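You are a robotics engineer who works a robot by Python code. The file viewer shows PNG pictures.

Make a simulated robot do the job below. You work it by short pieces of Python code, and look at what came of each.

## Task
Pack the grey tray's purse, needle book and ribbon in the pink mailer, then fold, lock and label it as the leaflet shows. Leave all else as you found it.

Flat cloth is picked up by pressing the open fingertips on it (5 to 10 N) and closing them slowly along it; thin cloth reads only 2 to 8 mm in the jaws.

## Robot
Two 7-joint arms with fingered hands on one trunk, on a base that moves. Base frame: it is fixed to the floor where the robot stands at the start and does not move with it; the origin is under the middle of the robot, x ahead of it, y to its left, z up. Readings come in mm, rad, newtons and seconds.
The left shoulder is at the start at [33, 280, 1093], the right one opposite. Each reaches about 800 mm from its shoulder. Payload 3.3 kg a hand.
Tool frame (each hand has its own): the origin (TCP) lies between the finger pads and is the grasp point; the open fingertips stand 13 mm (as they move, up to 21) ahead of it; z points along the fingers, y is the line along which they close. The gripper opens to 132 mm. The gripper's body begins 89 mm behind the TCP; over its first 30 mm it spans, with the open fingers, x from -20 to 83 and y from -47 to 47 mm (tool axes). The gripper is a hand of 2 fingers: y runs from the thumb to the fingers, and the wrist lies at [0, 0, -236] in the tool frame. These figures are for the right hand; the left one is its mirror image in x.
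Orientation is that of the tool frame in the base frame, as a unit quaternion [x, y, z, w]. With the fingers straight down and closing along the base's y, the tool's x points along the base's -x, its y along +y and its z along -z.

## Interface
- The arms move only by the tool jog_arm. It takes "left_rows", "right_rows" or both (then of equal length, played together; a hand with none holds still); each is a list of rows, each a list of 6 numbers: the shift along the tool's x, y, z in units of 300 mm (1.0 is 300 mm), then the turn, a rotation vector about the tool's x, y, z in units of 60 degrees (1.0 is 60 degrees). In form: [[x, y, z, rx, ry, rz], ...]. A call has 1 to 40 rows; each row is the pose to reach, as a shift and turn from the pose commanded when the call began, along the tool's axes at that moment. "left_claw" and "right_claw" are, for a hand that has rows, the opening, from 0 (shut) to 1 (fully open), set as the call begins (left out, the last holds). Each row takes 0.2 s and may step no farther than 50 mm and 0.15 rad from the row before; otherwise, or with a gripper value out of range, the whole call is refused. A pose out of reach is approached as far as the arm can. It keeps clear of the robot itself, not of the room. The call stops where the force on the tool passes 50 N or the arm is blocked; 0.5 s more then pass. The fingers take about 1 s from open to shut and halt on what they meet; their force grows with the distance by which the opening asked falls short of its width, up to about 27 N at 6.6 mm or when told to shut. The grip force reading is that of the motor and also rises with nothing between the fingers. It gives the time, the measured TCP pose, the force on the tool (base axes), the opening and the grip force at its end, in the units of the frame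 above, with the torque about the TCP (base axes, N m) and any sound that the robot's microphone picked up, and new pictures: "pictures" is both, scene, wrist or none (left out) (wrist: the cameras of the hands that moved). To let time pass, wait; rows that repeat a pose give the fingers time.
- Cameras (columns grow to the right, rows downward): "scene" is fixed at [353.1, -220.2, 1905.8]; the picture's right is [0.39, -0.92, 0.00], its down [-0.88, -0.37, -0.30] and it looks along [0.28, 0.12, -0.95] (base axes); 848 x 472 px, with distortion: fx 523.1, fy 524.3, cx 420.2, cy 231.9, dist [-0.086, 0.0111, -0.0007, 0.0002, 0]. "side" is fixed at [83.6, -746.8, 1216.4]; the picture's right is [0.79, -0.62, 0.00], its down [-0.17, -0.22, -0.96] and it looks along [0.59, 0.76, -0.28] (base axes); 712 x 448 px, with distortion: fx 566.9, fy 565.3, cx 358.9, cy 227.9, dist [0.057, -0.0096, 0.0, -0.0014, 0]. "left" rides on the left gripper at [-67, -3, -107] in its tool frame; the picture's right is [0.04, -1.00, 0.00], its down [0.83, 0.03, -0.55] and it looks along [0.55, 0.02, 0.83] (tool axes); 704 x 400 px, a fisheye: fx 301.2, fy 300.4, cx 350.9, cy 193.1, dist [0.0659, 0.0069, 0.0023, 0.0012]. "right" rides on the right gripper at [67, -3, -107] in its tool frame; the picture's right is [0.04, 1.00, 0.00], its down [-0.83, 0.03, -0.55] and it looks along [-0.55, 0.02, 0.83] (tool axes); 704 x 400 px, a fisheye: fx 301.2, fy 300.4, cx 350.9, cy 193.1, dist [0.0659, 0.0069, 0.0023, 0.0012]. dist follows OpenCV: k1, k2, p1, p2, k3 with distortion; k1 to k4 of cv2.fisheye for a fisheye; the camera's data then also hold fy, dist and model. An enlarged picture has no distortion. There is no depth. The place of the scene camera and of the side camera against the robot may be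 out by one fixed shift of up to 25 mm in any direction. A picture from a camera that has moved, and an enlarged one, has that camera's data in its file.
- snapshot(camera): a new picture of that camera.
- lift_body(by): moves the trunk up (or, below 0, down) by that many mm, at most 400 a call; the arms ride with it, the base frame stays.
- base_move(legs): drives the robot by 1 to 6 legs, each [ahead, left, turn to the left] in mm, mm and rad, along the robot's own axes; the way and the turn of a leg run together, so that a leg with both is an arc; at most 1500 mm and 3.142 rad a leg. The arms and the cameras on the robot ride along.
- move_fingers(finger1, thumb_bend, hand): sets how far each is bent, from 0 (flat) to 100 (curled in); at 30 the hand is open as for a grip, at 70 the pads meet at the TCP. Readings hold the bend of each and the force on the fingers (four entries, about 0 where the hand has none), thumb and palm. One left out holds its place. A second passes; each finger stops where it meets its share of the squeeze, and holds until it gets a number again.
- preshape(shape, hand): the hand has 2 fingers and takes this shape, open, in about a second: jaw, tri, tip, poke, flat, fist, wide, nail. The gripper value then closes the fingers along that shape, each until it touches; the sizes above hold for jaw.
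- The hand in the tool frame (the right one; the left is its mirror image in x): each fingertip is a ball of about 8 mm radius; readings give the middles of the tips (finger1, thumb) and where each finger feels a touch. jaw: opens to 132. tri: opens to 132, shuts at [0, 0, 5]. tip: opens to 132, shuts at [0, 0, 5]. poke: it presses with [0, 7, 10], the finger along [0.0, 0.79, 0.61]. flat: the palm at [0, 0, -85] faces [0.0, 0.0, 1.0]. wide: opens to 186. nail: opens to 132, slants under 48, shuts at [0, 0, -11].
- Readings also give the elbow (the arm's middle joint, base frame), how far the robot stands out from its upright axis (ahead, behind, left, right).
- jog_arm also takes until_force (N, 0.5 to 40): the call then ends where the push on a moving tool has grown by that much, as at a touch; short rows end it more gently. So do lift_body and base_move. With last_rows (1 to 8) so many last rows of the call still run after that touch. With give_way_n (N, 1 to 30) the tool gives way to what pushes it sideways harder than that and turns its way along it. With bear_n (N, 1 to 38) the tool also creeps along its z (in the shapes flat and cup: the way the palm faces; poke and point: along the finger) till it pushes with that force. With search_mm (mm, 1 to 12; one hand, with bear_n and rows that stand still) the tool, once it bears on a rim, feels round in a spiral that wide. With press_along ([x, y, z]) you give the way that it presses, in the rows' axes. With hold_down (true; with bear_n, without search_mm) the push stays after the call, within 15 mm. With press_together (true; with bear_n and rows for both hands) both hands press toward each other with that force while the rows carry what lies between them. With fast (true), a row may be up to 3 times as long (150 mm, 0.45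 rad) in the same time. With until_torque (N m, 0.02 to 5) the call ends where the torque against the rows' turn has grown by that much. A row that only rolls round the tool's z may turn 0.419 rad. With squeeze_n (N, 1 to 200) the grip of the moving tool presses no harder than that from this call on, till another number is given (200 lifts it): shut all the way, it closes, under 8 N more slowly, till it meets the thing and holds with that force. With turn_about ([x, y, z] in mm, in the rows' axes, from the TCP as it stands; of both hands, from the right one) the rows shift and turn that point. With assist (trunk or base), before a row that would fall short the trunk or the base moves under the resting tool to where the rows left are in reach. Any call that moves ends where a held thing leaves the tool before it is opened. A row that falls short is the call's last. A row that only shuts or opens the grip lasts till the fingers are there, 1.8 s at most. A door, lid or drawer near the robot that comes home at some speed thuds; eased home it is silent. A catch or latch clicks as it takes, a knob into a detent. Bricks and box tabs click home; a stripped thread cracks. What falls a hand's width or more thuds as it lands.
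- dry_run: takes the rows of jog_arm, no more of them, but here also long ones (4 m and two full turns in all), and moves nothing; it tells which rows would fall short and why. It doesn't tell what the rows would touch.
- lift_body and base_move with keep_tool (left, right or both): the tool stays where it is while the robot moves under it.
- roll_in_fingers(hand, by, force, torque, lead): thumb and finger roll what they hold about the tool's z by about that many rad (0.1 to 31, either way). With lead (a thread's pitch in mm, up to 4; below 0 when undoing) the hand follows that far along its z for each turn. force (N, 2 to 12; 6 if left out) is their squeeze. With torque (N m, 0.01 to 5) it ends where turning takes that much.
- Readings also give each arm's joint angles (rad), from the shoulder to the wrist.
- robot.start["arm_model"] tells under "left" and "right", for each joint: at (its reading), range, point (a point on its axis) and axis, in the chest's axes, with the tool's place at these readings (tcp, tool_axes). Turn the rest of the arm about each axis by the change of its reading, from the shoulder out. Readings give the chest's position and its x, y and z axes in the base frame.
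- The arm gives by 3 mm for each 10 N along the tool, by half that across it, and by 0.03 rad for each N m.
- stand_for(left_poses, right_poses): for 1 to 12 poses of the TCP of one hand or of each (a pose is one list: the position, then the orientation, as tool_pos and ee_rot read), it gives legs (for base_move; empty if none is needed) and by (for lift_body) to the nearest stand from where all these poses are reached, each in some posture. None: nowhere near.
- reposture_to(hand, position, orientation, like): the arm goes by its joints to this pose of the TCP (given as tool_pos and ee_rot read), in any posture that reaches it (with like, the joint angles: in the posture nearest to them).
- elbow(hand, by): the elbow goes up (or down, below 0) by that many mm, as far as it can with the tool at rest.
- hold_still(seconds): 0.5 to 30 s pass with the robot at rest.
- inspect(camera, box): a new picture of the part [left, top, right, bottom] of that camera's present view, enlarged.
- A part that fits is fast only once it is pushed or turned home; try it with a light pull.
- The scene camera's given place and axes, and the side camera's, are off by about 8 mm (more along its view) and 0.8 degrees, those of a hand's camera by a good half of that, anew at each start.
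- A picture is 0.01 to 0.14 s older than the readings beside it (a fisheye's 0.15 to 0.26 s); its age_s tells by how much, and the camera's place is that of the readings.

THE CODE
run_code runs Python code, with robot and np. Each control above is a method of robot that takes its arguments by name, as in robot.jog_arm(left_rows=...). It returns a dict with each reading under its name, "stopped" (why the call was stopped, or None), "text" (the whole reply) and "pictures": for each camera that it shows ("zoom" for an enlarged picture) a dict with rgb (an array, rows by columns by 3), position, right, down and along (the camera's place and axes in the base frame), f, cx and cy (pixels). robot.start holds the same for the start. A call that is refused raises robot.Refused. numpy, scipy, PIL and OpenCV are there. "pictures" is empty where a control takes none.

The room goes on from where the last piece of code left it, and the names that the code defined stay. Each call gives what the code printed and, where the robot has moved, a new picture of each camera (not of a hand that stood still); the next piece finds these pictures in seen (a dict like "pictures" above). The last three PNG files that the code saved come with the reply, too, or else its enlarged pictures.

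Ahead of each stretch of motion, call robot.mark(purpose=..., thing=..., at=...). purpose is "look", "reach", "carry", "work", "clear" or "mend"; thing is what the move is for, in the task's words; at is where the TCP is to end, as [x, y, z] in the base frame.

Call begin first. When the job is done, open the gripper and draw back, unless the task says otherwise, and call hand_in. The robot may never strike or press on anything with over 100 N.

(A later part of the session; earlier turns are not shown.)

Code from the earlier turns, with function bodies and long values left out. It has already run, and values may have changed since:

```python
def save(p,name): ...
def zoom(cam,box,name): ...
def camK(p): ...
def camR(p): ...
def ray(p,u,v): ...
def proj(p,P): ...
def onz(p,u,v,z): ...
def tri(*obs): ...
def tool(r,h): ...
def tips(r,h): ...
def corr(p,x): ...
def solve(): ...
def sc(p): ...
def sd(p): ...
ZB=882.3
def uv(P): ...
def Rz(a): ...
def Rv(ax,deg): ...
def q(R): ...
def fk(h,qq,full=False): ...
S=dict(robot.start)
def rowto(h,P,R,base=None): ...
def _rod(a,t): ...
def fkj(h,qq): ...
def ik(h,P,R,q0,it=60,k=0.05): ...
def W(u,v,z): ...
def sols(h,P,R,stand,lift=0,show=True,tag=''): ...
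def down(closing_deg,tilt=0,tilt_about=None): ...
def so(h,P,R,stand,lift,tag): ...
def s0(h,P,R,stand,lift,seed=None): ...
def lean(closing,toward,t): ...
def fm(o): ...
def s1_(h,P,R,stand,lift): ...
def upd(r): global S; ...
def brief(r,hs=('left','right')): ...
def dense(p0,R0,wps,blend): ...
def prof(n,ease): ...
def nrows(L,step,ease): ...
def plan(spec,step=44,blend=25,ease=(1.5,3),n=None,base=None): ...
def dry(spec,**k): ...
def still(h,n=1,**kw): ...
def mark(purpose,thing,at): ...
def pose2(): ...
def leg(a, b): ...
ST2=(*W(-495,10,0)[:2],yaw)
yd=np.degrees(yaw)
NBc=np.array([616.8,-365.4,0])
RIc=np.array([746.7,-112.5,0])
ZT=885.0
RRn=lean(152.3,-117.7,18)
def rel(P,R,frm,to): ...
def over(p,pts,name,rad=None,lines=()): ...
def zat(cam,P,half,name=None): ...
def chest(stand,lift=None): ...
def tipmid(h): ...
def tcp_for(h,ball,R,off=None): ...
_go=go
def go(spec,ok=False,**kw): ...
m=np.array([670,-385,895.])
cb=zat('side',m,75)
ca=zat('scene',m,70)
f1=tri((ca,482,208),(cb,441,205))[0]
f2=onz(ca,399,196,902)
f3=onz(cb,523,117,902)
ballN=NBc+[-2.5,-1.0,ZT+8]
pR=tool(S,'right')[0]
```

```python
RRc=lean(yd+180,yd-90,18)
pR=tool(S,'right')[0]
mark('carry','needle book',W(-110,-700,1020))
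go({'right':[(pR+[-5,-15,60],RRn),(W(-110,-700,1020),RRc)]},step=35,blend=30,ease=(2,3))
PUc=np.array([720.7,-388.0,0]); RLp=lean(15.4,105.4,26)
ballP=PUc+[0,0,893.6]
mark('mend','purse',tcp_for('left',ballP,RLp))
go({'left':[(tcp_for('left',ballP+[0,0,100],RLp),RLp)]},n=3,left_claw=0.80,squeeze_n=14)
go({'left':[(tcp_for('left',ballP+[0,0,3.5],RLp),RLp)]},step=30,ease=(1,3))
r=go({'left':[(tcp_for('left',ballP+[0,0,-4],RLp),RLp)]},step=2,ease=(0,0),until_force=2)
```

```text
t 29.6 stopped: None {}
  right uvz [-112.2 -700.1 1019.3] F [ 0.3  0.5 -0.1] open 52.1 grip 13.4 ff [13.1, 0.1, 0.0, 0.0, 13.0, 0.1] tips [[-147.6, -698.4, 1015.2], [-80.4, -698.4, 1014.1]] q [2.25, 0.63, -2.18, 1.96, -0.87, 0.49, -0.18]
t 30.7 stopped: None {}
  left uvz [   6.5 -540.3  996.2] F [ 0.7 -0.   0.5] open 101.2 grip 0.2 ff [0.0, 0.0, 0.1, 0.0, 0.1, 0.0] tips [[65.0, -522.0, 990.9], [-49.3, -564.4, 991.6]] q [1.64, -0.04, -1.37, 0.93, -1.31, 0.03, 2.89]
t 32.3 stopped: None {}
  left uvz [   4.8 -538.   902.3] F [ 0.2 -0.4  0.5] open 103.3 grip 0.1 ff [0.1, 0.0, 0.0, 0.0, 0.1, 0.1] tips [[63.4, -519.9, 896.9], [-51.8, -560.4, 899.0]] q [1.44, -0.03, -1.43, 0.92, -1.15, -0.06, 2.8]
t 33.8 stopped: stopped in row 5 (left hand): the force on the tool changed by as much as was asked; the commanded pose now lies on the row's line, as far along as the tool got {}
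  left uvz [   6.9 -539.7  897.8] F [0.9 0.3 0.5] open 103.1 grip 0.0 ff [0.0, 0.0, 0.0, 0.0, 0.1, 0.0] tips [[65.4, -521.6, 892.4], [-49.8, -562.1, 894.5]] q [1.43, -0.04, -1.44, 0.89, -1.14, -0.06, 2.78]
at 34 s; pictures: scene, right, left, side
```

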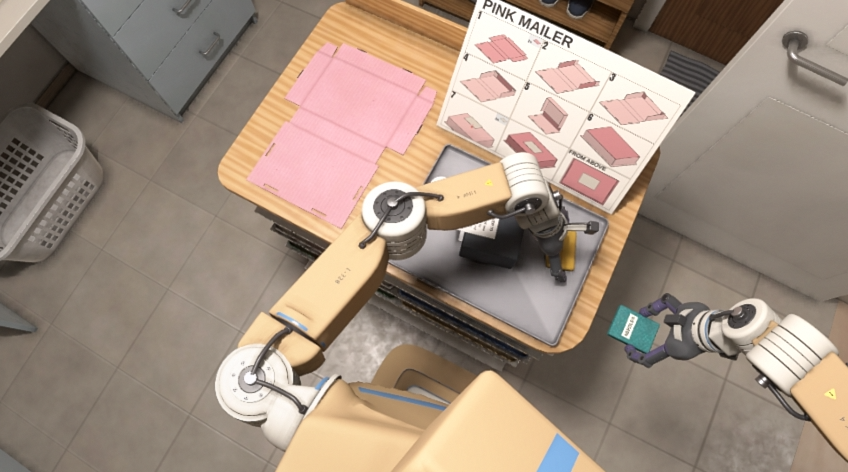

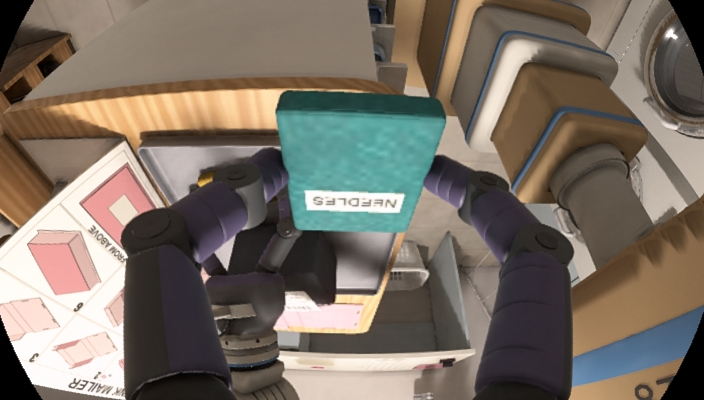

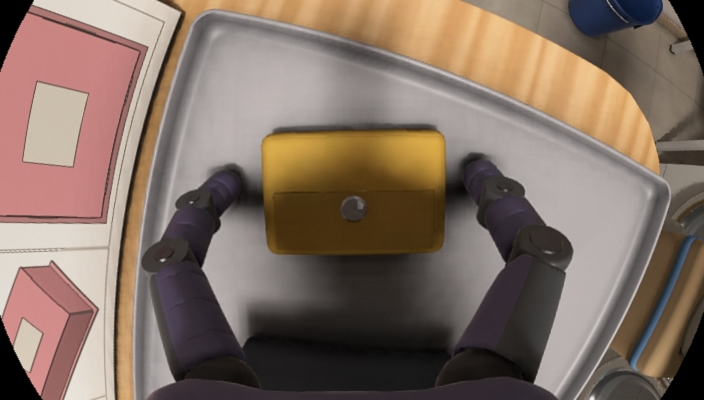

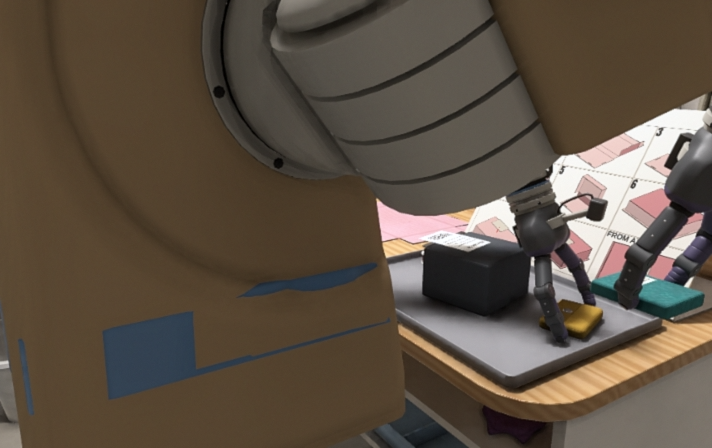

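```python
still('left',3,left_claw=0.0,squeeze_n=14)
mark('carry','purse',W(-55,-400,1025))
pL=tool(S,'left')[0]
go({'left':[(pL+[0,0,25],RLp)]},step=8,ease=(2,1))
```

```text
t 35.7 stopped: None {}
  left uvz [   6.8 -539.6  897.7] F [0.4 0.2 3.6] open 77.9 grip 14.5 ff [15.5, 0.0, 0.0, 0.1, 13.3, 0.0] tips [[50.7, -525.4, 893.1], [-38.4, -558.2, 893.4]] q [1.44, -0.05, -1.44, 0.88, -1.15, -0.06, 2.78]
t 37.3 stopped: None {}
  left uvz [   5.7 -539.7  922.3] F [ 0.1  0.  -0.5] open 77.0 grip 13.5 ff [13.7, 0.1, 0.0, 0.0, 13.8, 0.0] tips [[49.5, -525.2, 917.7], [-40.1, -559.5, 917.8]] q [1.45, -0.04, -1.33, 0.91, -1.23, -0.12, 2.78]
at 37 s; pictures: scene, left, side
```

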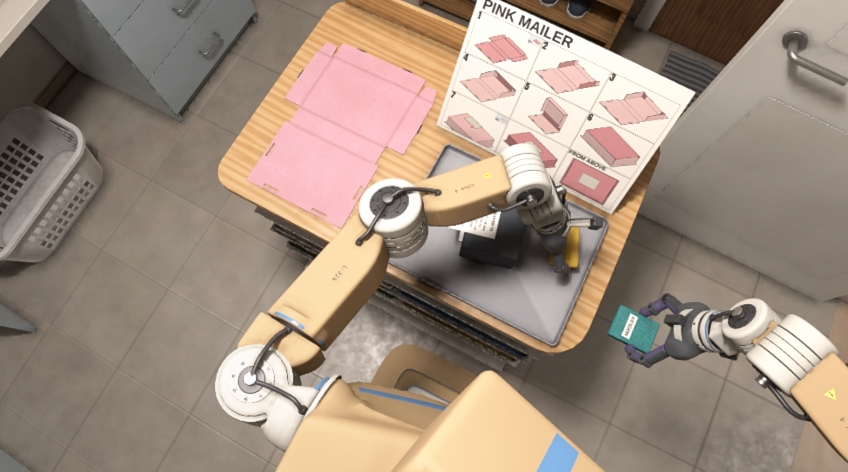

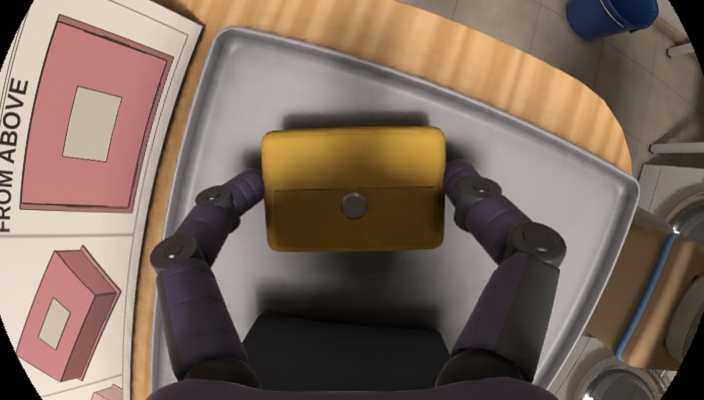

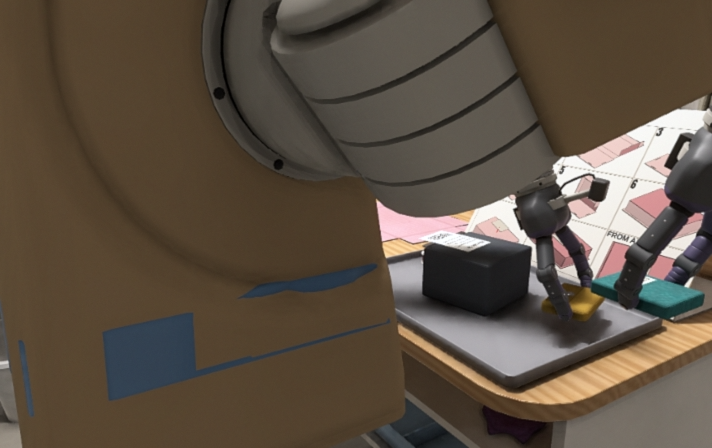

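```python
pL=tool(S,'left')[0]
RLc=lean(yd+8,yd+98,26)
go({'left':[(pL+[-8,0,70],RLp),(W(-70,-480,1008),RLc)]},step=25,blend=25,ease=(2,3))
mark('carry','purse and needle book',W(-70,40,1008))
r=upd(robot.base_move(legs=[leg(pose2(),ST2)])); brief(r); print(uv(np.r_[pose2()[:2],0]),np.round(pose2()[2],3))
```

```text
t 39.5 stopped: None {}
  left uvz [ -69.3 -478.2 1009.2] F [-0.8 -0.6 -1. ] open 76.9 grip 14.0 ff [13.8, 0.0, 0.0, 0.0, 13.8, 0.0] tips [[-23.4, -473.6, 1004.6], [-118.3, -487.6, 1004.7]] q [1.65, 0.3, -1.39, 1.57, -1.32, 0.12, 3.02]
t 42.9 stopped: None {}
  left uvz [ -74.6   42.1 1009.7] F [ 0.  -0.1 -0.5] open 76.9 grip 14.0 ff [13.8, 0.0, 0.1, 0.0, 13.9, 0.0] tips [[-28.7, 46.9, 1005.1], [-123.5, 32.6, 1005.2]] q [1.65, 0.3, -1.39, 1.57, -1.32, 0.12, 3.02]
  right uvz [-116.5 -179.3 1019. ] F [ 0.  -0.2  0.1] open 52.1 grip 13.3 ff [13.1, 0.0, 0.0, 0.1, 13.1, 0.0] tips [[-151.9, -177.7, 1014.9], [-84.7, -177.5, 1013.8]] q [2.25, 0.63, -2.18, 1.96, -0.87, 0.49, -0.18]
[-500.2    7.     0. ] -0.08
at 43 s; pictures: scene, right, left, side
```

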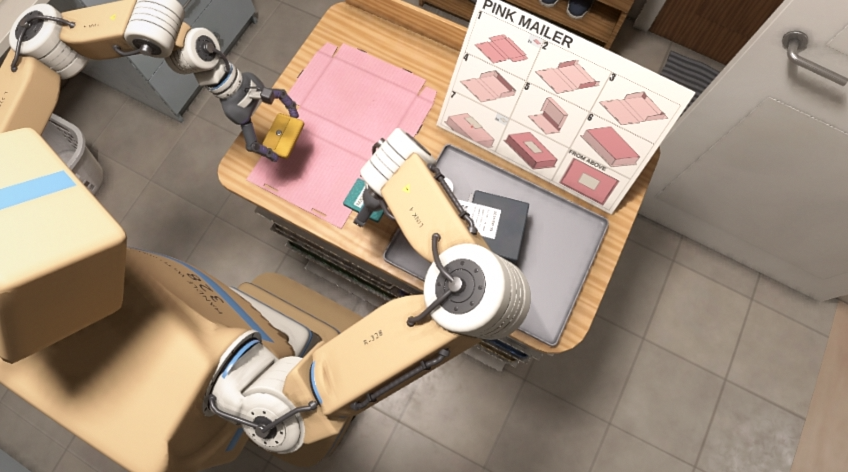

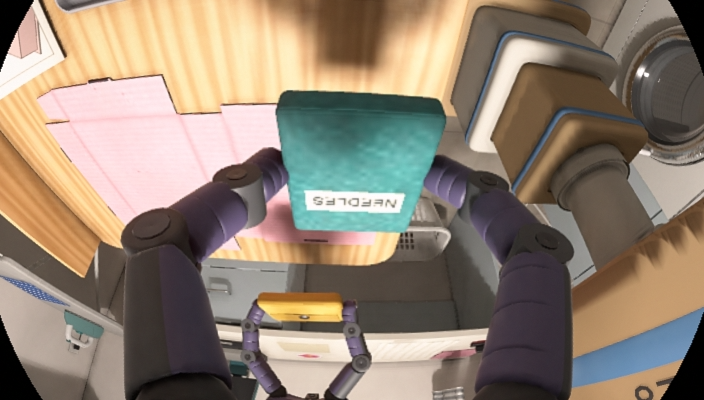

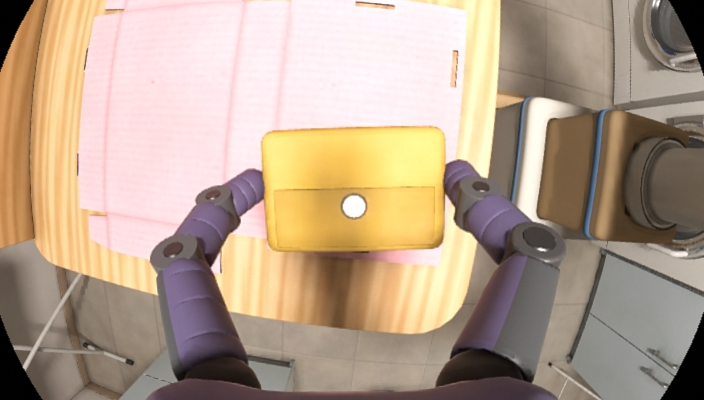

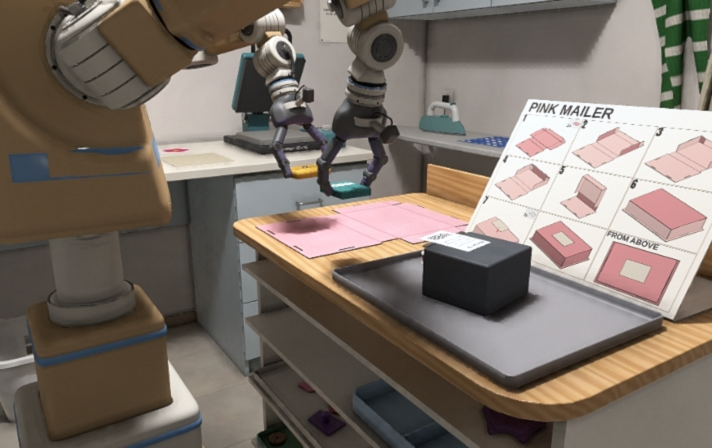

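```python
RLc=lean(yd+7,yd+97,26)
tg=W(-78,45,ZB+8.2)
mark('carry','purse',tcp_for('left',tg,RLc))
go({'left':[(tcp_for('left',tg+[0,0,4],RLc),RLc)]},step=30,ease=(1.5,3))
r=go({'left':[(tcp_for('left',tg+[0,0,-4],RLc),RLc)]},step=2,ease=(0,0),until_force=2.5)
```

```text
t 44.4 stopped: None {}
  left uvz [-80.1  45.1 898.1] F [ 0.9 -0.3  0. ] open 76.9 grip 13.8 ff [14.0, 0.0, 0.0, 0.0, 13.8, 0.1] tips [[-34.1, 49.1, 893.5], [-129.2, 36.5, 893.7]] q [1.41, 0.32, -1.48, 1.54, -1.15, -0.05, 2.85]
t 45.4 stopped: stopped in row 2 (left hand): the force on the tool changed by as much as was asked; the commanded pose now lies on the row's line, as far along as the tool got {}
  left uvz [-79.8  45.4 897.9] F [0.4 0.4 1.7] open 77.0 grip 14.1 ff [15.3, 0.0, 0.1, 0.0, 13.9, 0.1] tips [[-33.8, 49.4, 893.4], [-128.9, 36.8, 893.3]] q [1.41, 0.32, -1.48, 1.54, -1.15, -0.05, 2.85]
at 45 s; pictures: scene, left, side
```

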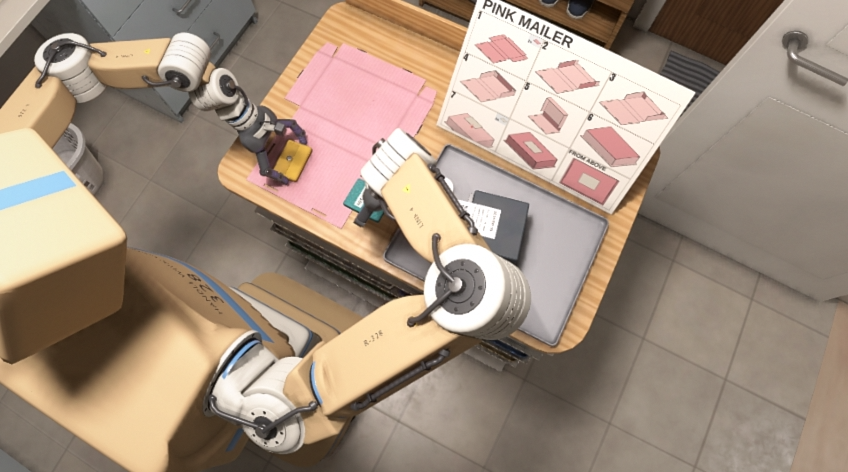

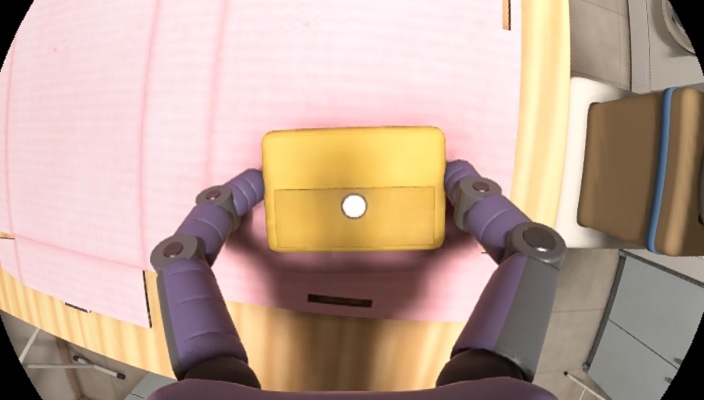

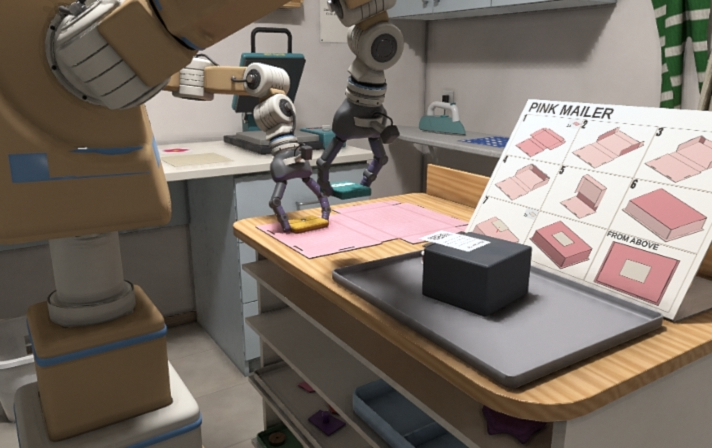

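```python
Lpic0=seen['left']
mark('clear','purse',W(-90,190,1010))
still('left',2,left_claw=0.76)
pL=tool(S,'left')[0]
RLr=lean(yd+25,yd+115,26)
tgN=W(-44,-48,894.5)
mark('carry','needle book',tcp_for('right',tgN,RRc))
go({'left':[(pL+[0,8,45],RLc),(W(-110,200,1010),RLr)],'right':[(tcp_for('right',tgN+[0,-15,70],RRc),RRc),(tcp_for('right',tgN+[0,0,4],RRc),RRc)]},step=30,blend=25)
r=go({'right':[(tcp_for('right',tgN+[0,0,-6],RRc),RRc)]},step=2,ease=(0,0),until_force=2.5)
```

```text
t 46.9 stopped: None {}
  left uvz [-79.5  46.9 897.1] F [-0.2 -1.   0.4] open 101.2 grip 0.1 ff [0.0, 0.0, 0.0, 0.1, 0.0, 0.0] tips [[-21.2, 51.3, 893.7], [-137.3, 36.6, 892.5]] q [1.41, 0.32, -1.48, 1.54, -1.15, -0.05, 2.85]
Traceback (most recent call last):
  File "code34", line 9, in <module>
    go({'left':[(pL+[0,8,45],RLc),(W(-110,200,1010),RLr)],'right':[(tcp_for('right',tgN+[0,-15,70],RRc),RRc),(tcp_for('right',tgN+[0,0,4],RRc),RRc)]},step=30,blend=25)
    ~~^^^^^^^^^^^^^^^^^^^^^^^^^^^^^^^^^^^^^^^^^^^^^^^^^^^^^^^^^^^^^^^^^^^^^^^^^^^^^^^^^^^^^^^^^^^^^^^^^^^^^^^^^^^^^^^^^^^^^^^^^^^^^^^^^^^^^^^^^^^^^^^^^^^^^^^^^^^^^^^^^
  File "code27", line 4, in go
    r=_go(spec,**kw)
  File "code20", line 50, in go
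    if 'fall short' in t: raise RuntimeError(t)
                          ^^^^^^^^^^^^^^^^^^^^^
RuntimeError: left hand would fall short: row 6, 7, 8, 9, 10 (row 6: joint 5, 7 at its end (1 is at the shoulder); short by 27.0 mm and 0.052 rad; another posture of the arm reaches the last pose; with assist the robot looks for a place from which the rows are in reach)
left fingertips at the last pose, as now bent (base frame): [[723.0, 379.0, 1006.0], [613.0, 339.0, 1006.0]]
right fingertips at the last pose, as now bent (base frame): [[677.0, 111.0, 898.0], [744.0, 105.0, 898.0]]
at 47 s; pictures: scene, left, side
```

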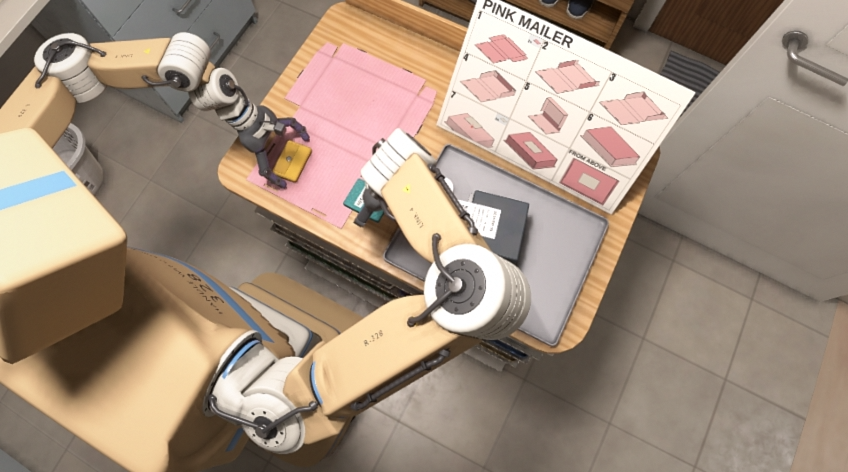

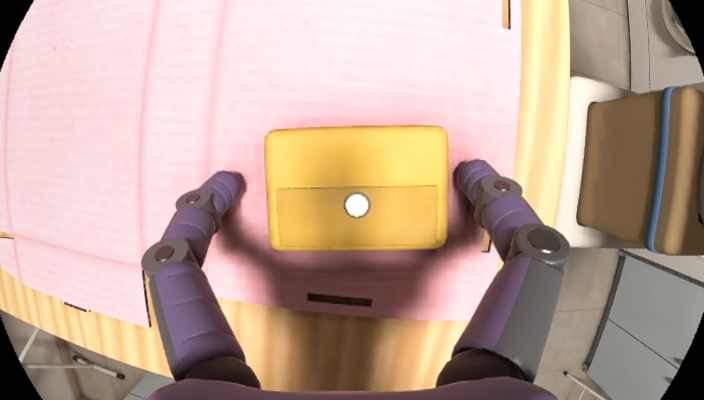

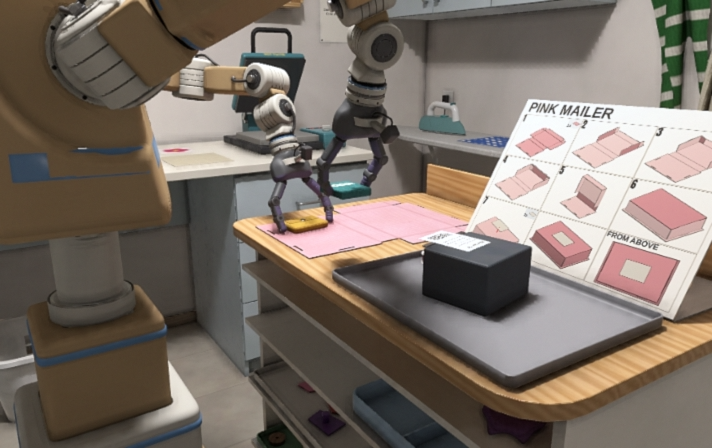

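```python
LC={'position':np.array([-67,-3,-107.]),'right':None}
p,R=tool(robot.start,'left'); c0=robot.start['pictures']['left']
LC=dict(c0); LC['position']=R.T@(c0['position']-p)
for k in('right','down','along'): LC[k]=R.T@c0[k]
def onx(p,u,v,x_):
    o,d=ray(p,u,v); return o+d*(x_-o[0])/d[0]
for op,pts in {131.6:[(189,199),(173,250),(521,185),(534,235)],106.9:[(195,200),(162,256),(505,187),(545,241)],77:[(213,194),(172,250),(481,188),(540,238)],0:[(299,187),(240,232),(395,187),(471,224)]}.items():
    print(op,[onx(LC,*a,x_)[1:].round(1).tolist() for a,x_ in zip(pts,(-10.5,-12,-10.5,-12))])
cur=pose2()
def sN(h,P,R,seed=None,stand=None,lift=None):
    c,cr=chest(pose2() if stand is None else stand,lift)
    qq,err,m,pp=ik(h,cr.T@(np.array(P)-c),cr.T@R,S[h+'_joint angles'] if seed is None else seed,it=50)
    return (qq,m) if err<1 else (qq,-err/100)
def hand(c,toward=180,t=0):
    "orientation in blank axes: tool y at angle c from u, wrist leaning by t toward the angle given"
    return lean(yd+c,yd+toward,t)
def mg(h,P,R,**k):
    o=max((sN(h,P,R,seed=[1.6,0.1,-1.8,1.2,-1.0,0,j],**k) for j in(-1.5,1.5)),key=lambda o:o[1]); return fm(o)
for t in (0,10,20,30):
    print('t',t,'L outer',mg('left',W(70,163,895),hand(-90,180,t)),mg('left',W(70,110,925),hand(-90,180,t)),'L rear',mg('left',W(40,148,895),hand(0,180,t)),
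     'R outer',mg('right',W(70,-163,895),hand(90,180,t)),mg('right',W(70,-110,925),hand(90,180,t)),'R rear',mg('right',W(40,-148,895),hand(0,180,t)))
for t in (30,40,50): print('hold',t,mg('left',W(70,20,895),hand(-90,180,t)),mg('left',W(70,20,895),hand(-60,210,t)),mg('left',W(70,20,895),hand(-120,150,t)),mg('left',W(70,20,895),hand(150,150,t)))
```

```text
131.6 [[60.0, -24.2], [51.3, -52.8], [-62.8, -22.5], [-52.4, -51.2]]
106.9 [[57.0, -25.0], [53.9, -55.4], [-55.6, -23.5], [-54.6, -54.1]]
77 [[50.9, -21.4], [51.7, -52.8], [-46.0, -23.6], [-53.7, -52.7]]
0 [[18.5, -18.9], [32.3, -44.8], [-15.3, -21.1], [-34.8, -44.6]]
t 0 L outer -0.59(1.0) -0.83(1.1) L rear -0.28(2.8) R outer -0.48(1.0) -0.70(1.1) R rear -0.17(2.3)
t 10 L outer 0.17(0.9) -0.07(1.1) L rear 0.30(2.5) R outer 0.31(0.8) 0.06(1.1) R rear 0.31(2.5)
t 20 L outer 0.43(1.0) 0.30(1.0) L rear 0.31(2.6) R outer 0.43(1.0) 0.38(1.1) R rear 0.31(2.6)
t 30 L outer 0.48(1.1) 0.42(1.2) L rear 0.29(2.7) R outer 0.49(1.1) 0.43(1.2) R rear 0.30(2.7)
hold 30 0.17(0.3) -0.28(-0.2) 0.37(0.2) 0.36(-1.2)
hold 40 0.29(0.3) -0.13(0.1) 0.54(0.1) 0.53(-1.2)
hold 50 0.39(0.1) -0.12(0.3) 0.65(-0.1) 0.64(-1.3)
at 47 s; pictures: none, as the robot has not moved
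```

```python
pL=tool(S,'left')[0]
mark('carry','needle book',tcp_for('right',tgN,RRc))
go({'left':[(pL+[0,5,45],lean(yd+4,yd+97,26)),(W(-50,130,1000),hand(-45,130,28)),(W(-20,170,1000),hand(-110,160,35))],
    'right':[(tcp_for('right',tgN+[-20,-60,110],RRc),RRc),(tcp_for('right',tgN+[0,-10,60],RRc),RRc),(tcp_for('right',tgN+[0,0,4],RRc),RRc)]},step=42,blend=22)
r=go({'right':[(tcp_for('right',tgN+[0,0,-6],RRc),RRc)]},step=2,ease=(0,0),until_force=2.5)
```

```text
t 52.0 stopped: None {}
  left uvz [-18.2 168.8 999.2] F [-0.1  0.2  1.4] open 101.2 grip 0.0 ff [0.0, 0.0, 0.0, 0.0, 0.1, 0.0] tips [[-37.1, 113.5, 995.0], [4.6, 222.9, 994.4]] q [1.8, 0.58, -1.7, 2.01, -1.18, -0.38, 1.03]
  right uvz [-42.6 -49.4 902.7] F [-0.9 -1.3  0. ] open 52.0 grip 14.0 ff [14.3, 0.0, 0.1, 0.0, 14.3, 0.0] tips [[-78.0, -47.5, 898.3], [-9.7, -48.0, 898.6]] q [1.83, 0.12, -2.2, 1.37, -0.7, 0.41, -0.17]
t 53.5 stopped: stopped in row 5 (right hand): the force on the tool changed by as much as was asked; the commanded pose now lies on the row's line, as far along as the tool got {}
  right uvz [-43.7 -50.4 897.3] F [-0.5  0.6 -0.1] open 52.4 grip 14.7 ff [14.3, 0.0, 0.0, 0.0, 14.6, 0.0] tips [[-79.1, -48.7, 893.0], [-10.8, -48.7, 893.1]] q [1.82, 0.12, -2.2, 1.36, -0.69, 0.41, -0.18]
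at 53 s; pictures: scene, right, left, side
```

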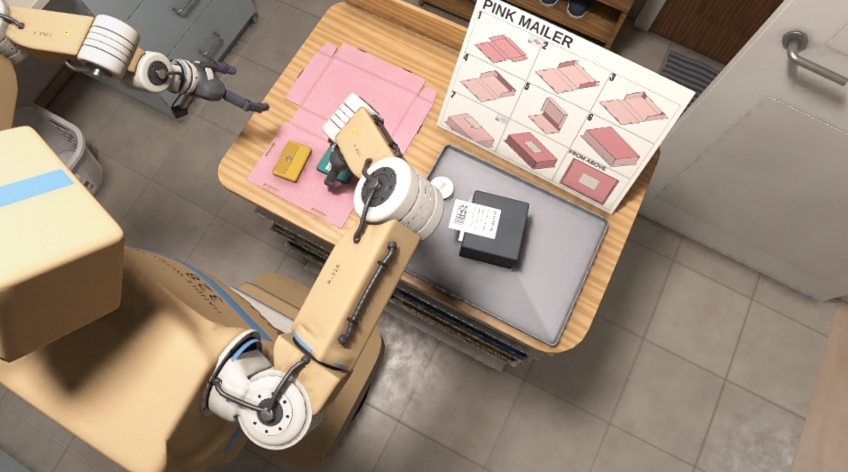

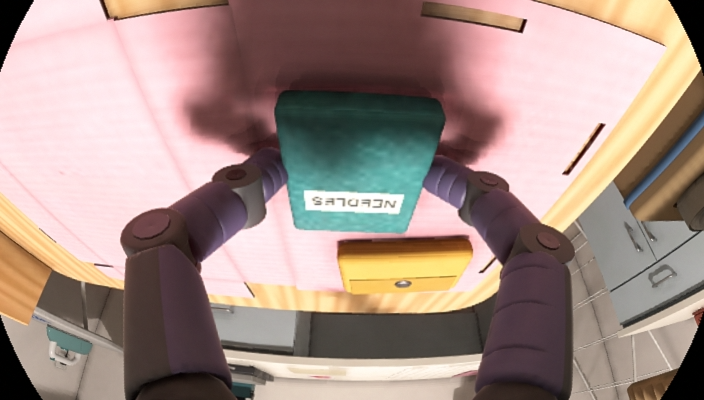

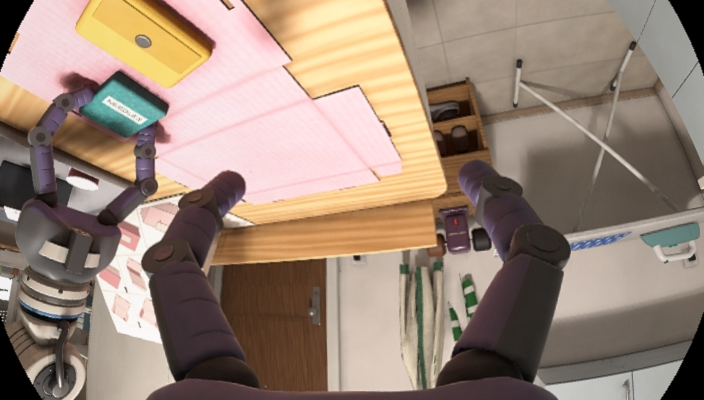

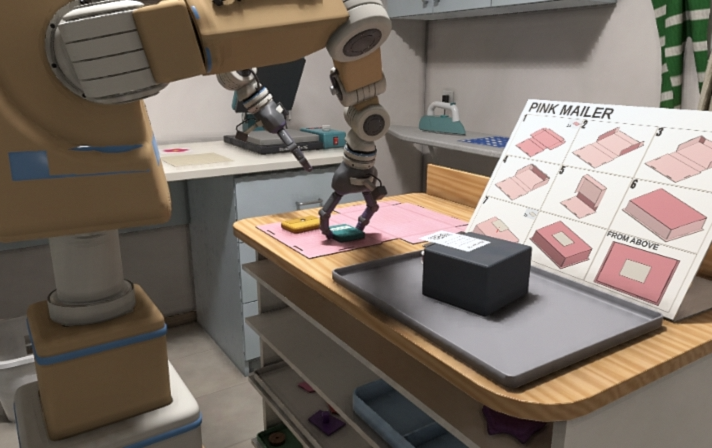

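```python
mark('clear','needle book',tool(S,'right')[0]+[0,0,60])
still('right',2,right_claw=0.56)
RRr=hand(167,257,12)
ballR=RIc+[0,0,893.6]
mark('reach','ribbon',tcp_for('right',ballR,RRr))
pR=tool(S,'right')[0]
go({'right':[(pR+[0,0,50],RRc),(tcp_for('right',ballR+[0,12,65],RRr),RRr),(tcp_for('right',ballR+[0,0,20],RRr),RRr)]},step=42,blend=20)
```

```text
t 54.9 stopped: None {}
  right uvz [-43.8 -50.4 897.5] F [-0.6  0.2 -0.5] open 75.7 grip 0.0 ff [0.5, 0.0, 0.0, 0.0, 0.1, 0.1] tips [[-90.1, -49.6, 892.8], [2.5, -48.9, 893.0]] q [1.82, 0.12, -2.2, 1.36, -0.69, 0.41, -0.18]
t 57.9 stopped: None {}
  right uvz [   9.2 -265.8  919.2] F [ 0.  -0.5 -0.2] open 75.3 grip 0.1 ff [0.0, 0.1, 0.0, 0.0, 0.0, 0.0] tips [[-34.9, -255.1, 914.9], [54.5, -275.3, 914.3]] q [1.86, 0.48, -2.2, 1.19, -0.98, 0.52, -0.52]
at 58 s; pictures: scene, right, side
```

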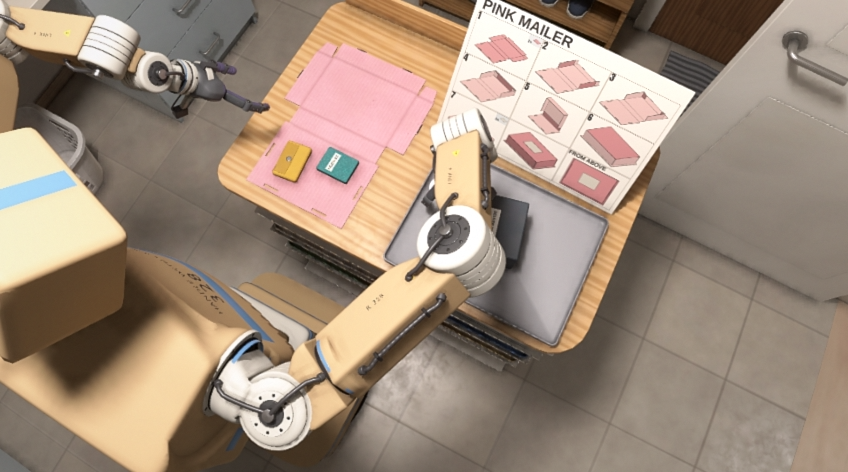

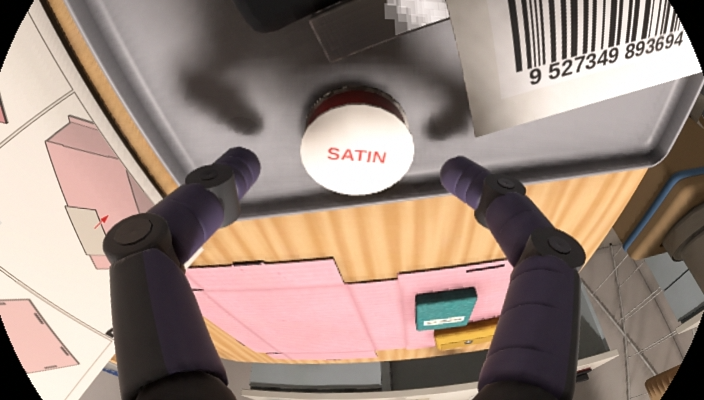

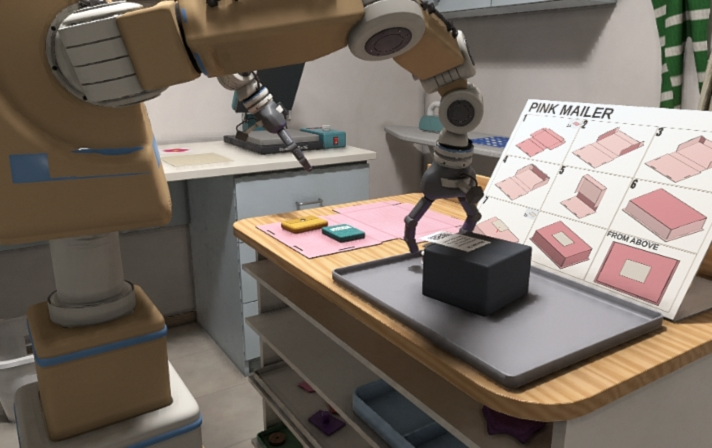

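```python
Rp=corr(seen['right'],np.zeros(6))
e=[onz(Rp,*a,902.4) for a in [(301,146),(414,148),(357,195),(357,104)]]; print([uv(a) for a in e], uv(RIc))
ballR=RIc+[0,0,894.0]
go({'right':[(tcp_for('right',ballR,RRr),RRr)]},step=12,ease=(1,2))
still('right',3,right_claw=0.0,squeeze_n=12)
RRp=hand(110,200,12)
tgR=W(-106,-52,892.5)
mark('carry','ribbon',tcp_for('right',tgR,RRp))
pR=tool(S,'right')[0]
go({'right':[(pR+[0,0,25],RRr)]},step=10,ease=(2,1))
```

```text
[array([  30. , -278. ,  902.4]), array([ -20.3, -267.5,  902.4]), array([  10.6, -241.9,  902.4]), array([   1.4, -294.2,  902.4])] [   9.6 -265.4    0. ]
t 59.0 stopped: None {}
  right uvz [   8.3 -266.8  899. ] F [ 0.9 -0.5  1.4] open 75.0 grip 0.1 ff [0.4, 0.0, 0.0, 0.0, 0.0, 0.0] tips [[-35.8, -256.2, 894.1], [53.7, -276.2, 894.7]] q [1.81, 0.48, -2.2, 1.2, -0.94, 0.47, -0.52]
t 60.9 stopped: None {}
  right uvz [   8.5 -266.7  898.7] F [-0.3 -1.   0. ] open 45.4 grip 12.5 ff [10.8, 0.1, 0.0, 0.0, 10.4, 0.0] tips [[-21.5, -258.1, 893.7], [38.2, -272.1, 894.8]] q [1.81, 0.48, -2.2, 1.2, -0.94, 0.47, -0.52]
t 62.0 stopped: None {}
  right uvz [   9.8 -266.6  923.9] F [-0.5 -0.3 -0.1] open 45.1 grip 11.7 ff [10.9, 0.0, 0.1, 0.1, 11.0, 0.1] tips [[-19.0, -259.3, 919.9], [39.5, -272.2, 919.8]] q [1.86, 0.48, -2.2, 1.2, -0.99, 0.51, -0.53]
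at 62 s; pictures: scene, right, side
```

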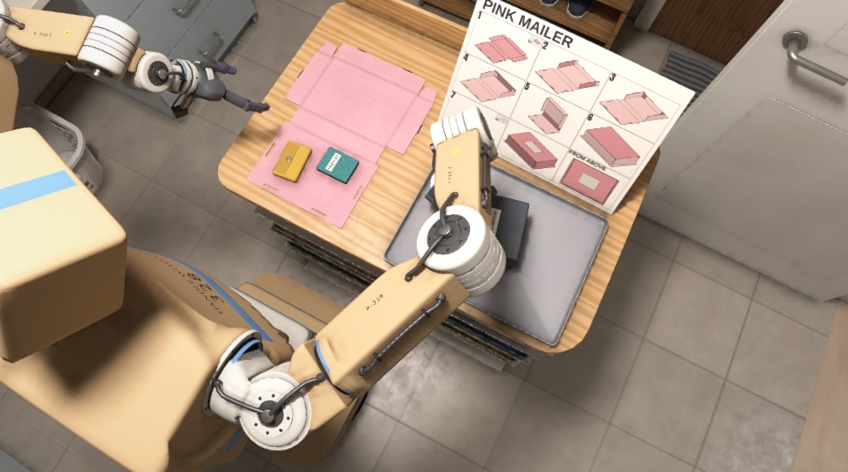

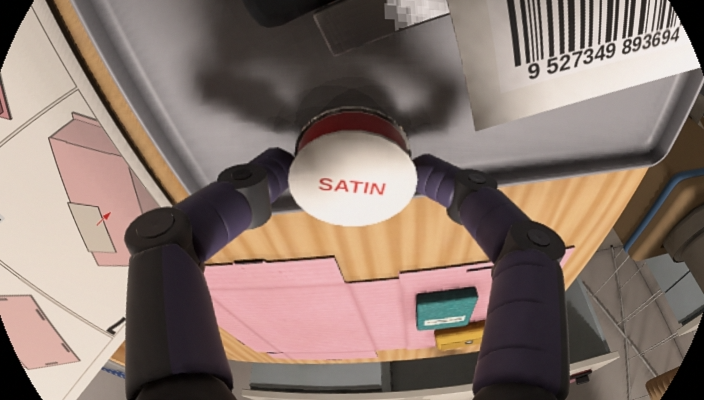

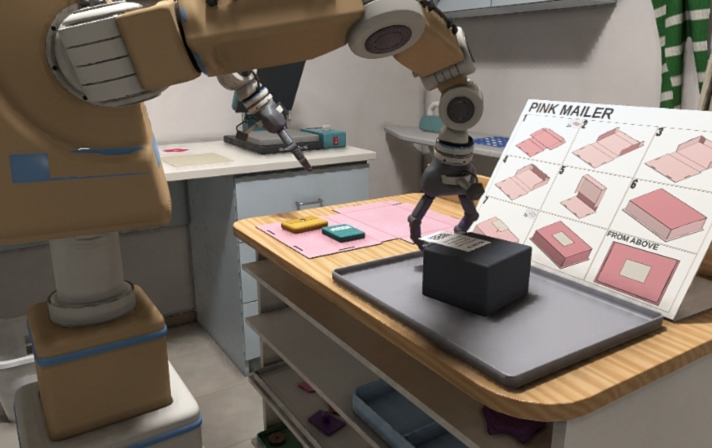

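```python
pR=tool(S,'right')[0]
tgR=W(-107,-52,892.5)
go({'right':[(pR+[0,15,28],RRr),(W(-60,-130,955),hand(135,225,12)),(tcp_for('right',tgR+[0,0,45],RRp),RRp),(tcp_for('right',tgR+[0,0,4],RRp),RRp)]},step=36,blend=20)
r=go({'right':[(tcp_for('right',tgR+[0,0,-5],RRp),RRp)]},step=2,ease=(0,0),until_force=2.5)
```

```text
t 66.0 stopped: None {}
  right uvz [-108.   -50.9  900.3] F [ 0.1  0.3 -0.4] open 44.5 grip 12.1 ff [10.8, 0.0, 0.0, 0.0, 10.7, 0.1] tips [[-117.6, -22.7, 896.3], [-96.4, -78.8, 896.2]] q [1.74, 0.07, -1.88, 1.73, -1.2, -0.1, 1.31]
t 67.3 stopped: stopped in row 4 (right hand): the force on the tool changed by as much as was asked; the commanded pose now lies on the row's line, as far along as the tool got {}
  right uvz [-106.7  -52.9  897.6] F [ 1.  -0.2  1.4] open 44.5 grip 12.2 ff [12.1, 0.0, 0.0, 0.1, 10.9, 0.0] tips [[-116.1, -24.7, 893.7], [-95.3, -80.8, 893.4]] q [1.74, 0.08, -1.88, 1.73, -1.2, -0.11, 1.31]
at 67 s; pictures: scene, right, side
```

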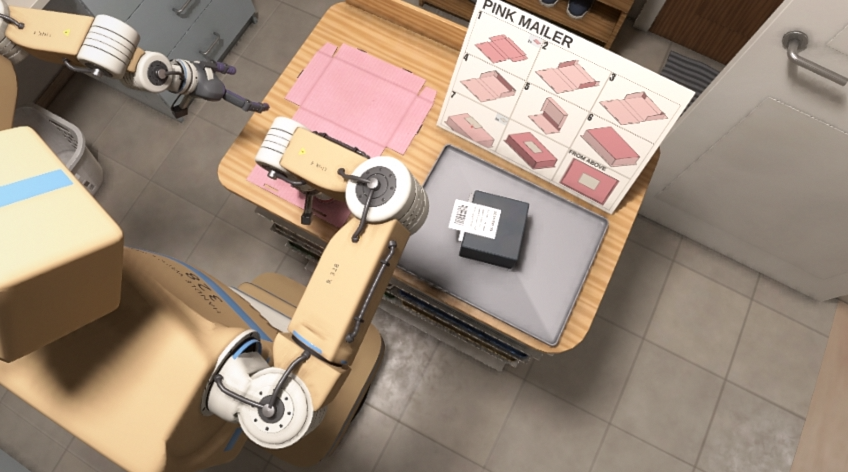

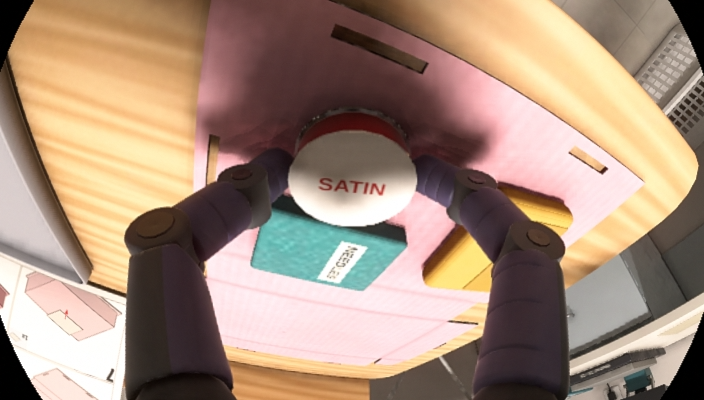

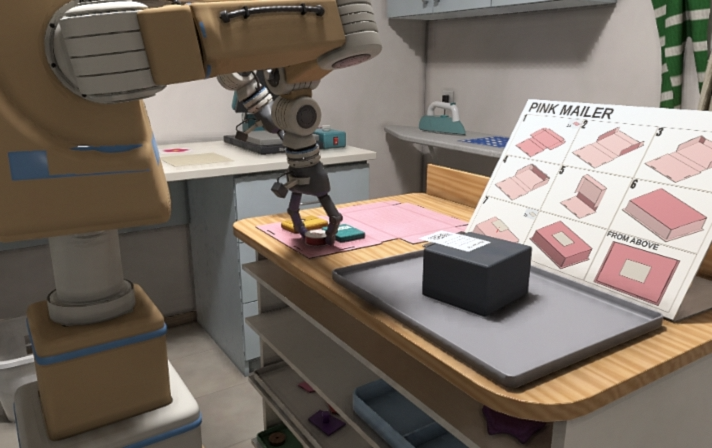

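```python
mark('clear','ribbon',tool(S,'right')[0]+[0,0,55])
still('right',2,right_claw=0.50)
pR=tool(S,'right')[0]
RH=hand(90,180,14)
mark('reach','right side wall of the mailer',W(70,-140,935))
go({'right':[(pR+[0,0,50],RRp),(W(70,-140,940),RH)]},step=42,blend=22)
r=upd(robot.preshape(shape='nail',hand='right')); brief(r,['right'])
r=still('right',2,right_claw=0.30); print(r['text'])
```

```text
t 69.0 stopped: None {}
  right uvz [-107.2  -52.6  897.9] F [-0.5  0.2  1.3] open 70.6 grip 0.0 ff [1.8, 0.0, 0.1, 0.0, 0.0, 0.0] tips [[-121.1, -10.1, 893.2], [-91.6, -92.0, 892.4]] q [1.74, 0.08, -1.88, 1.73, -1.2, -0.11, 1.31]
t 71.9 stopped: None {}
  right uvz [  69.2 -139.8  940.2] F [-0.2  0.1  0.5] open 66.0 grip 0.0 ff [0.1, 0.0, 0.1, 0.1, 0.0, 0.1] tips [[69.5, -98.9, 934.8], [70.6, -182.2, 935.0]] q [1.78, 0.01, -2.07, 0.87, -1.14, 0.26, 0.94]
t 72.8 stopped: None {}
  right uvz [  69.4 -140.   940.4] F [-0.3 -0.5  0.4] open 125.0 grip 0.1 ff [0.0, 0.0, 0.0, 0.1, 0.0, 0.0] tips [[70.9, -67.0, 934.3], [71.2, -213.2, 935.9]] q [1.78, 0.01, -2.07, 0.87, -1.14, 0.26, 0.94]
t 75.7 stopped: None {}
  right uvz [  69.4 -140.   940.4] F [-0.8  0.3 -0.3] open 39.4 grip 0.0 ff [0.0, 0.0, 0.0, 0.0, 0.0, 0.0] tips [[67.3, -113.1, 951.3], [67.0, -168.2, 950.6]] q [1.78, 0.01, -2.07, 0.87, -1.14, 0.26, 0.94]
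time_s: 75.7
left_tool_pos: [756.5, 322.7, 1000.5]
left_ee_rot: [0.931, -0.207, 0.293, 0.066]
left_contact_force: [0.1, 0.2, -0.2]
left_mean force: [0.05, -0.14, 0.0]
left_torque: [-0.06, 0.02, -0.02]
left_opening: 101.2
left_gripper_force: 0.0
left_shape: jaw
left_bend: [40.0, 38.0]
left_finger forces: [0.0, 0.0, 0.1, 0.1, 0.1, 0.0]
left_fingertips: [[-1.2, 58.4, 4.4], [-0.5, -58.6, 5.4]]
left_joint angles: [1.798, 0.578, -1.703, 2.009, -1.175, -0.384, 1.026]
left_elbow: [570.8, 595.4, 1277.4]
right_tool_pos: [816.8, 7.4, 940.4]
right_ee_rot: [0.042, 0.992, -0.006, 0.122]
right_contact_force: [-0.8, 0.4, -0.3]
right_mean force: [-0.02, 0.04, -0.08]
right_torque: [0.01, -0.02, 0.02]
right_opening: 39.4
right_gripper_force: 0.0
right_shape: nail
right_bend: [62.0, 46.0]
right_finger forces: [0.0, 0.0, 0.0, 0.0, 0.0, 0.0]
right_fingertips: [[-0.6, 26.9, -11.1], [-0.2, -28.2, -10.4]]
right_joint angles: [1.78, 0.007, -2.066, 0.867, -1.145, 0.264, 0.939]
right_elbow: [556.6, -75.1, 1267.3]
right joints allow a turn about the tool's z of: [2.618, -4.363]
trunk travel left (down, up): [-507.0, 254.0]
robot x, y, heading: [261.6, 201.3, -0.08]
stands out: [575.0, 309.0, 478.0, 342.0]
chest position: [272.7, 202.5, 1225.1]
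chest axes: [[0.9968, -0.0763, -0.0227], [0.0763, 0.9971, -0.0006], [0.0226, -0.0011, 0.9997]]
at 76 s; pictures: scene, right, side
```

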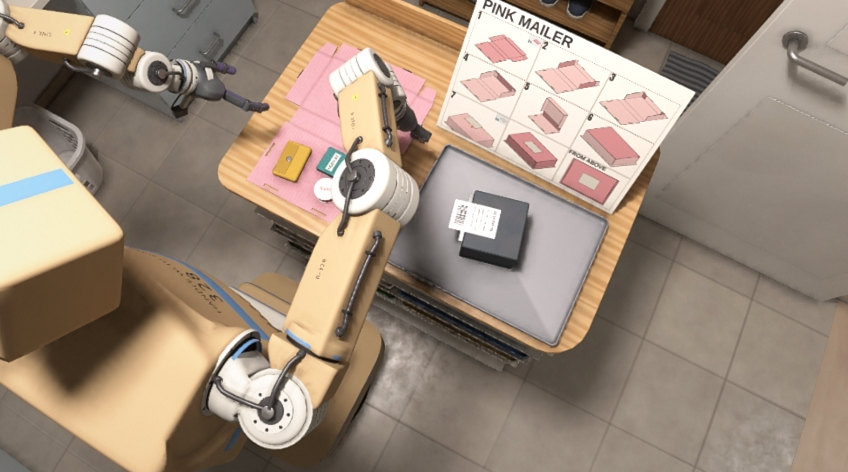

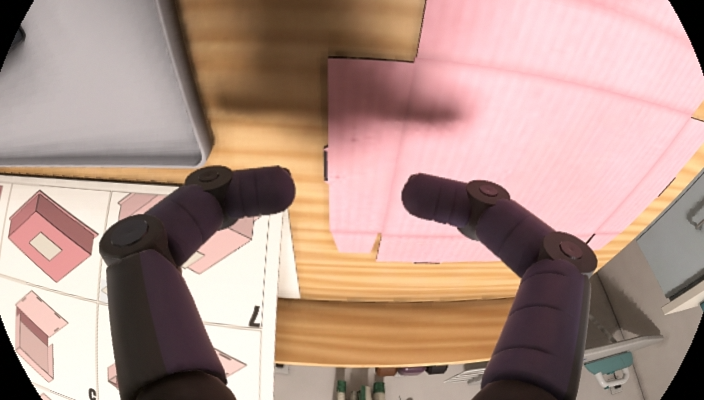

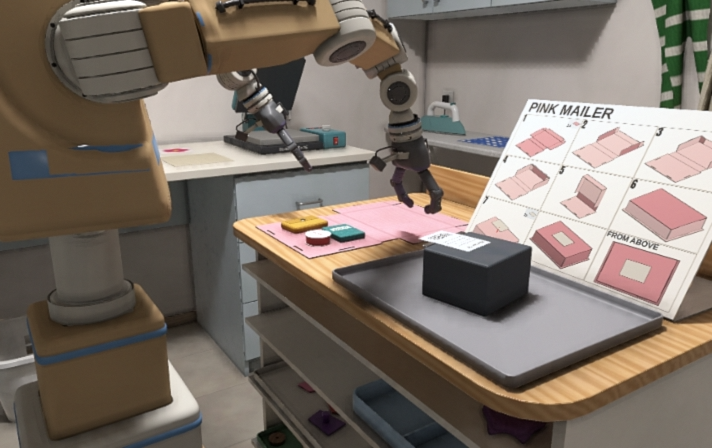

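```python
TR=tips(S,'right'); m=np.mean(TR,0)
cb=zat('side',m,45); over(cb,TR,'b.png',8)
cc=zoom('right',[195,130,315,250],'c.png')
lp=robot.snapshot(camera='left')['pictures']['left']; print(proj(lp,TR))
ca=zat('left',m,45); over(ca,TR,'a.png',8)
p,R=tool(robot.start,'right'); c0=robot.start['pictures']['right']
RCt=dict(c0); RCt['position']=R.T@(c0['position']-p)
for k in('right','down','along'): RCt[k]=R.T@c0[k]
print([onx(RCt,*a,x_)[1:].round(1).tolist() for a,x_ in zip([(275,190),(208,176),(129,230),(421,195),(488,189),(571,248)],(0,10.5,12,0,10.5,12))])
```

```text
[[156.9 213.6]
 [134.3 217.9]]
[[-31.8, -4.8], [-56.1, -12.5], [-68.9, -47.9], [28.4, -4.9], [51.6, -15.0], [67.4, -50.0]]
at 76 s; pictures: b.png, c.png, a.png
```

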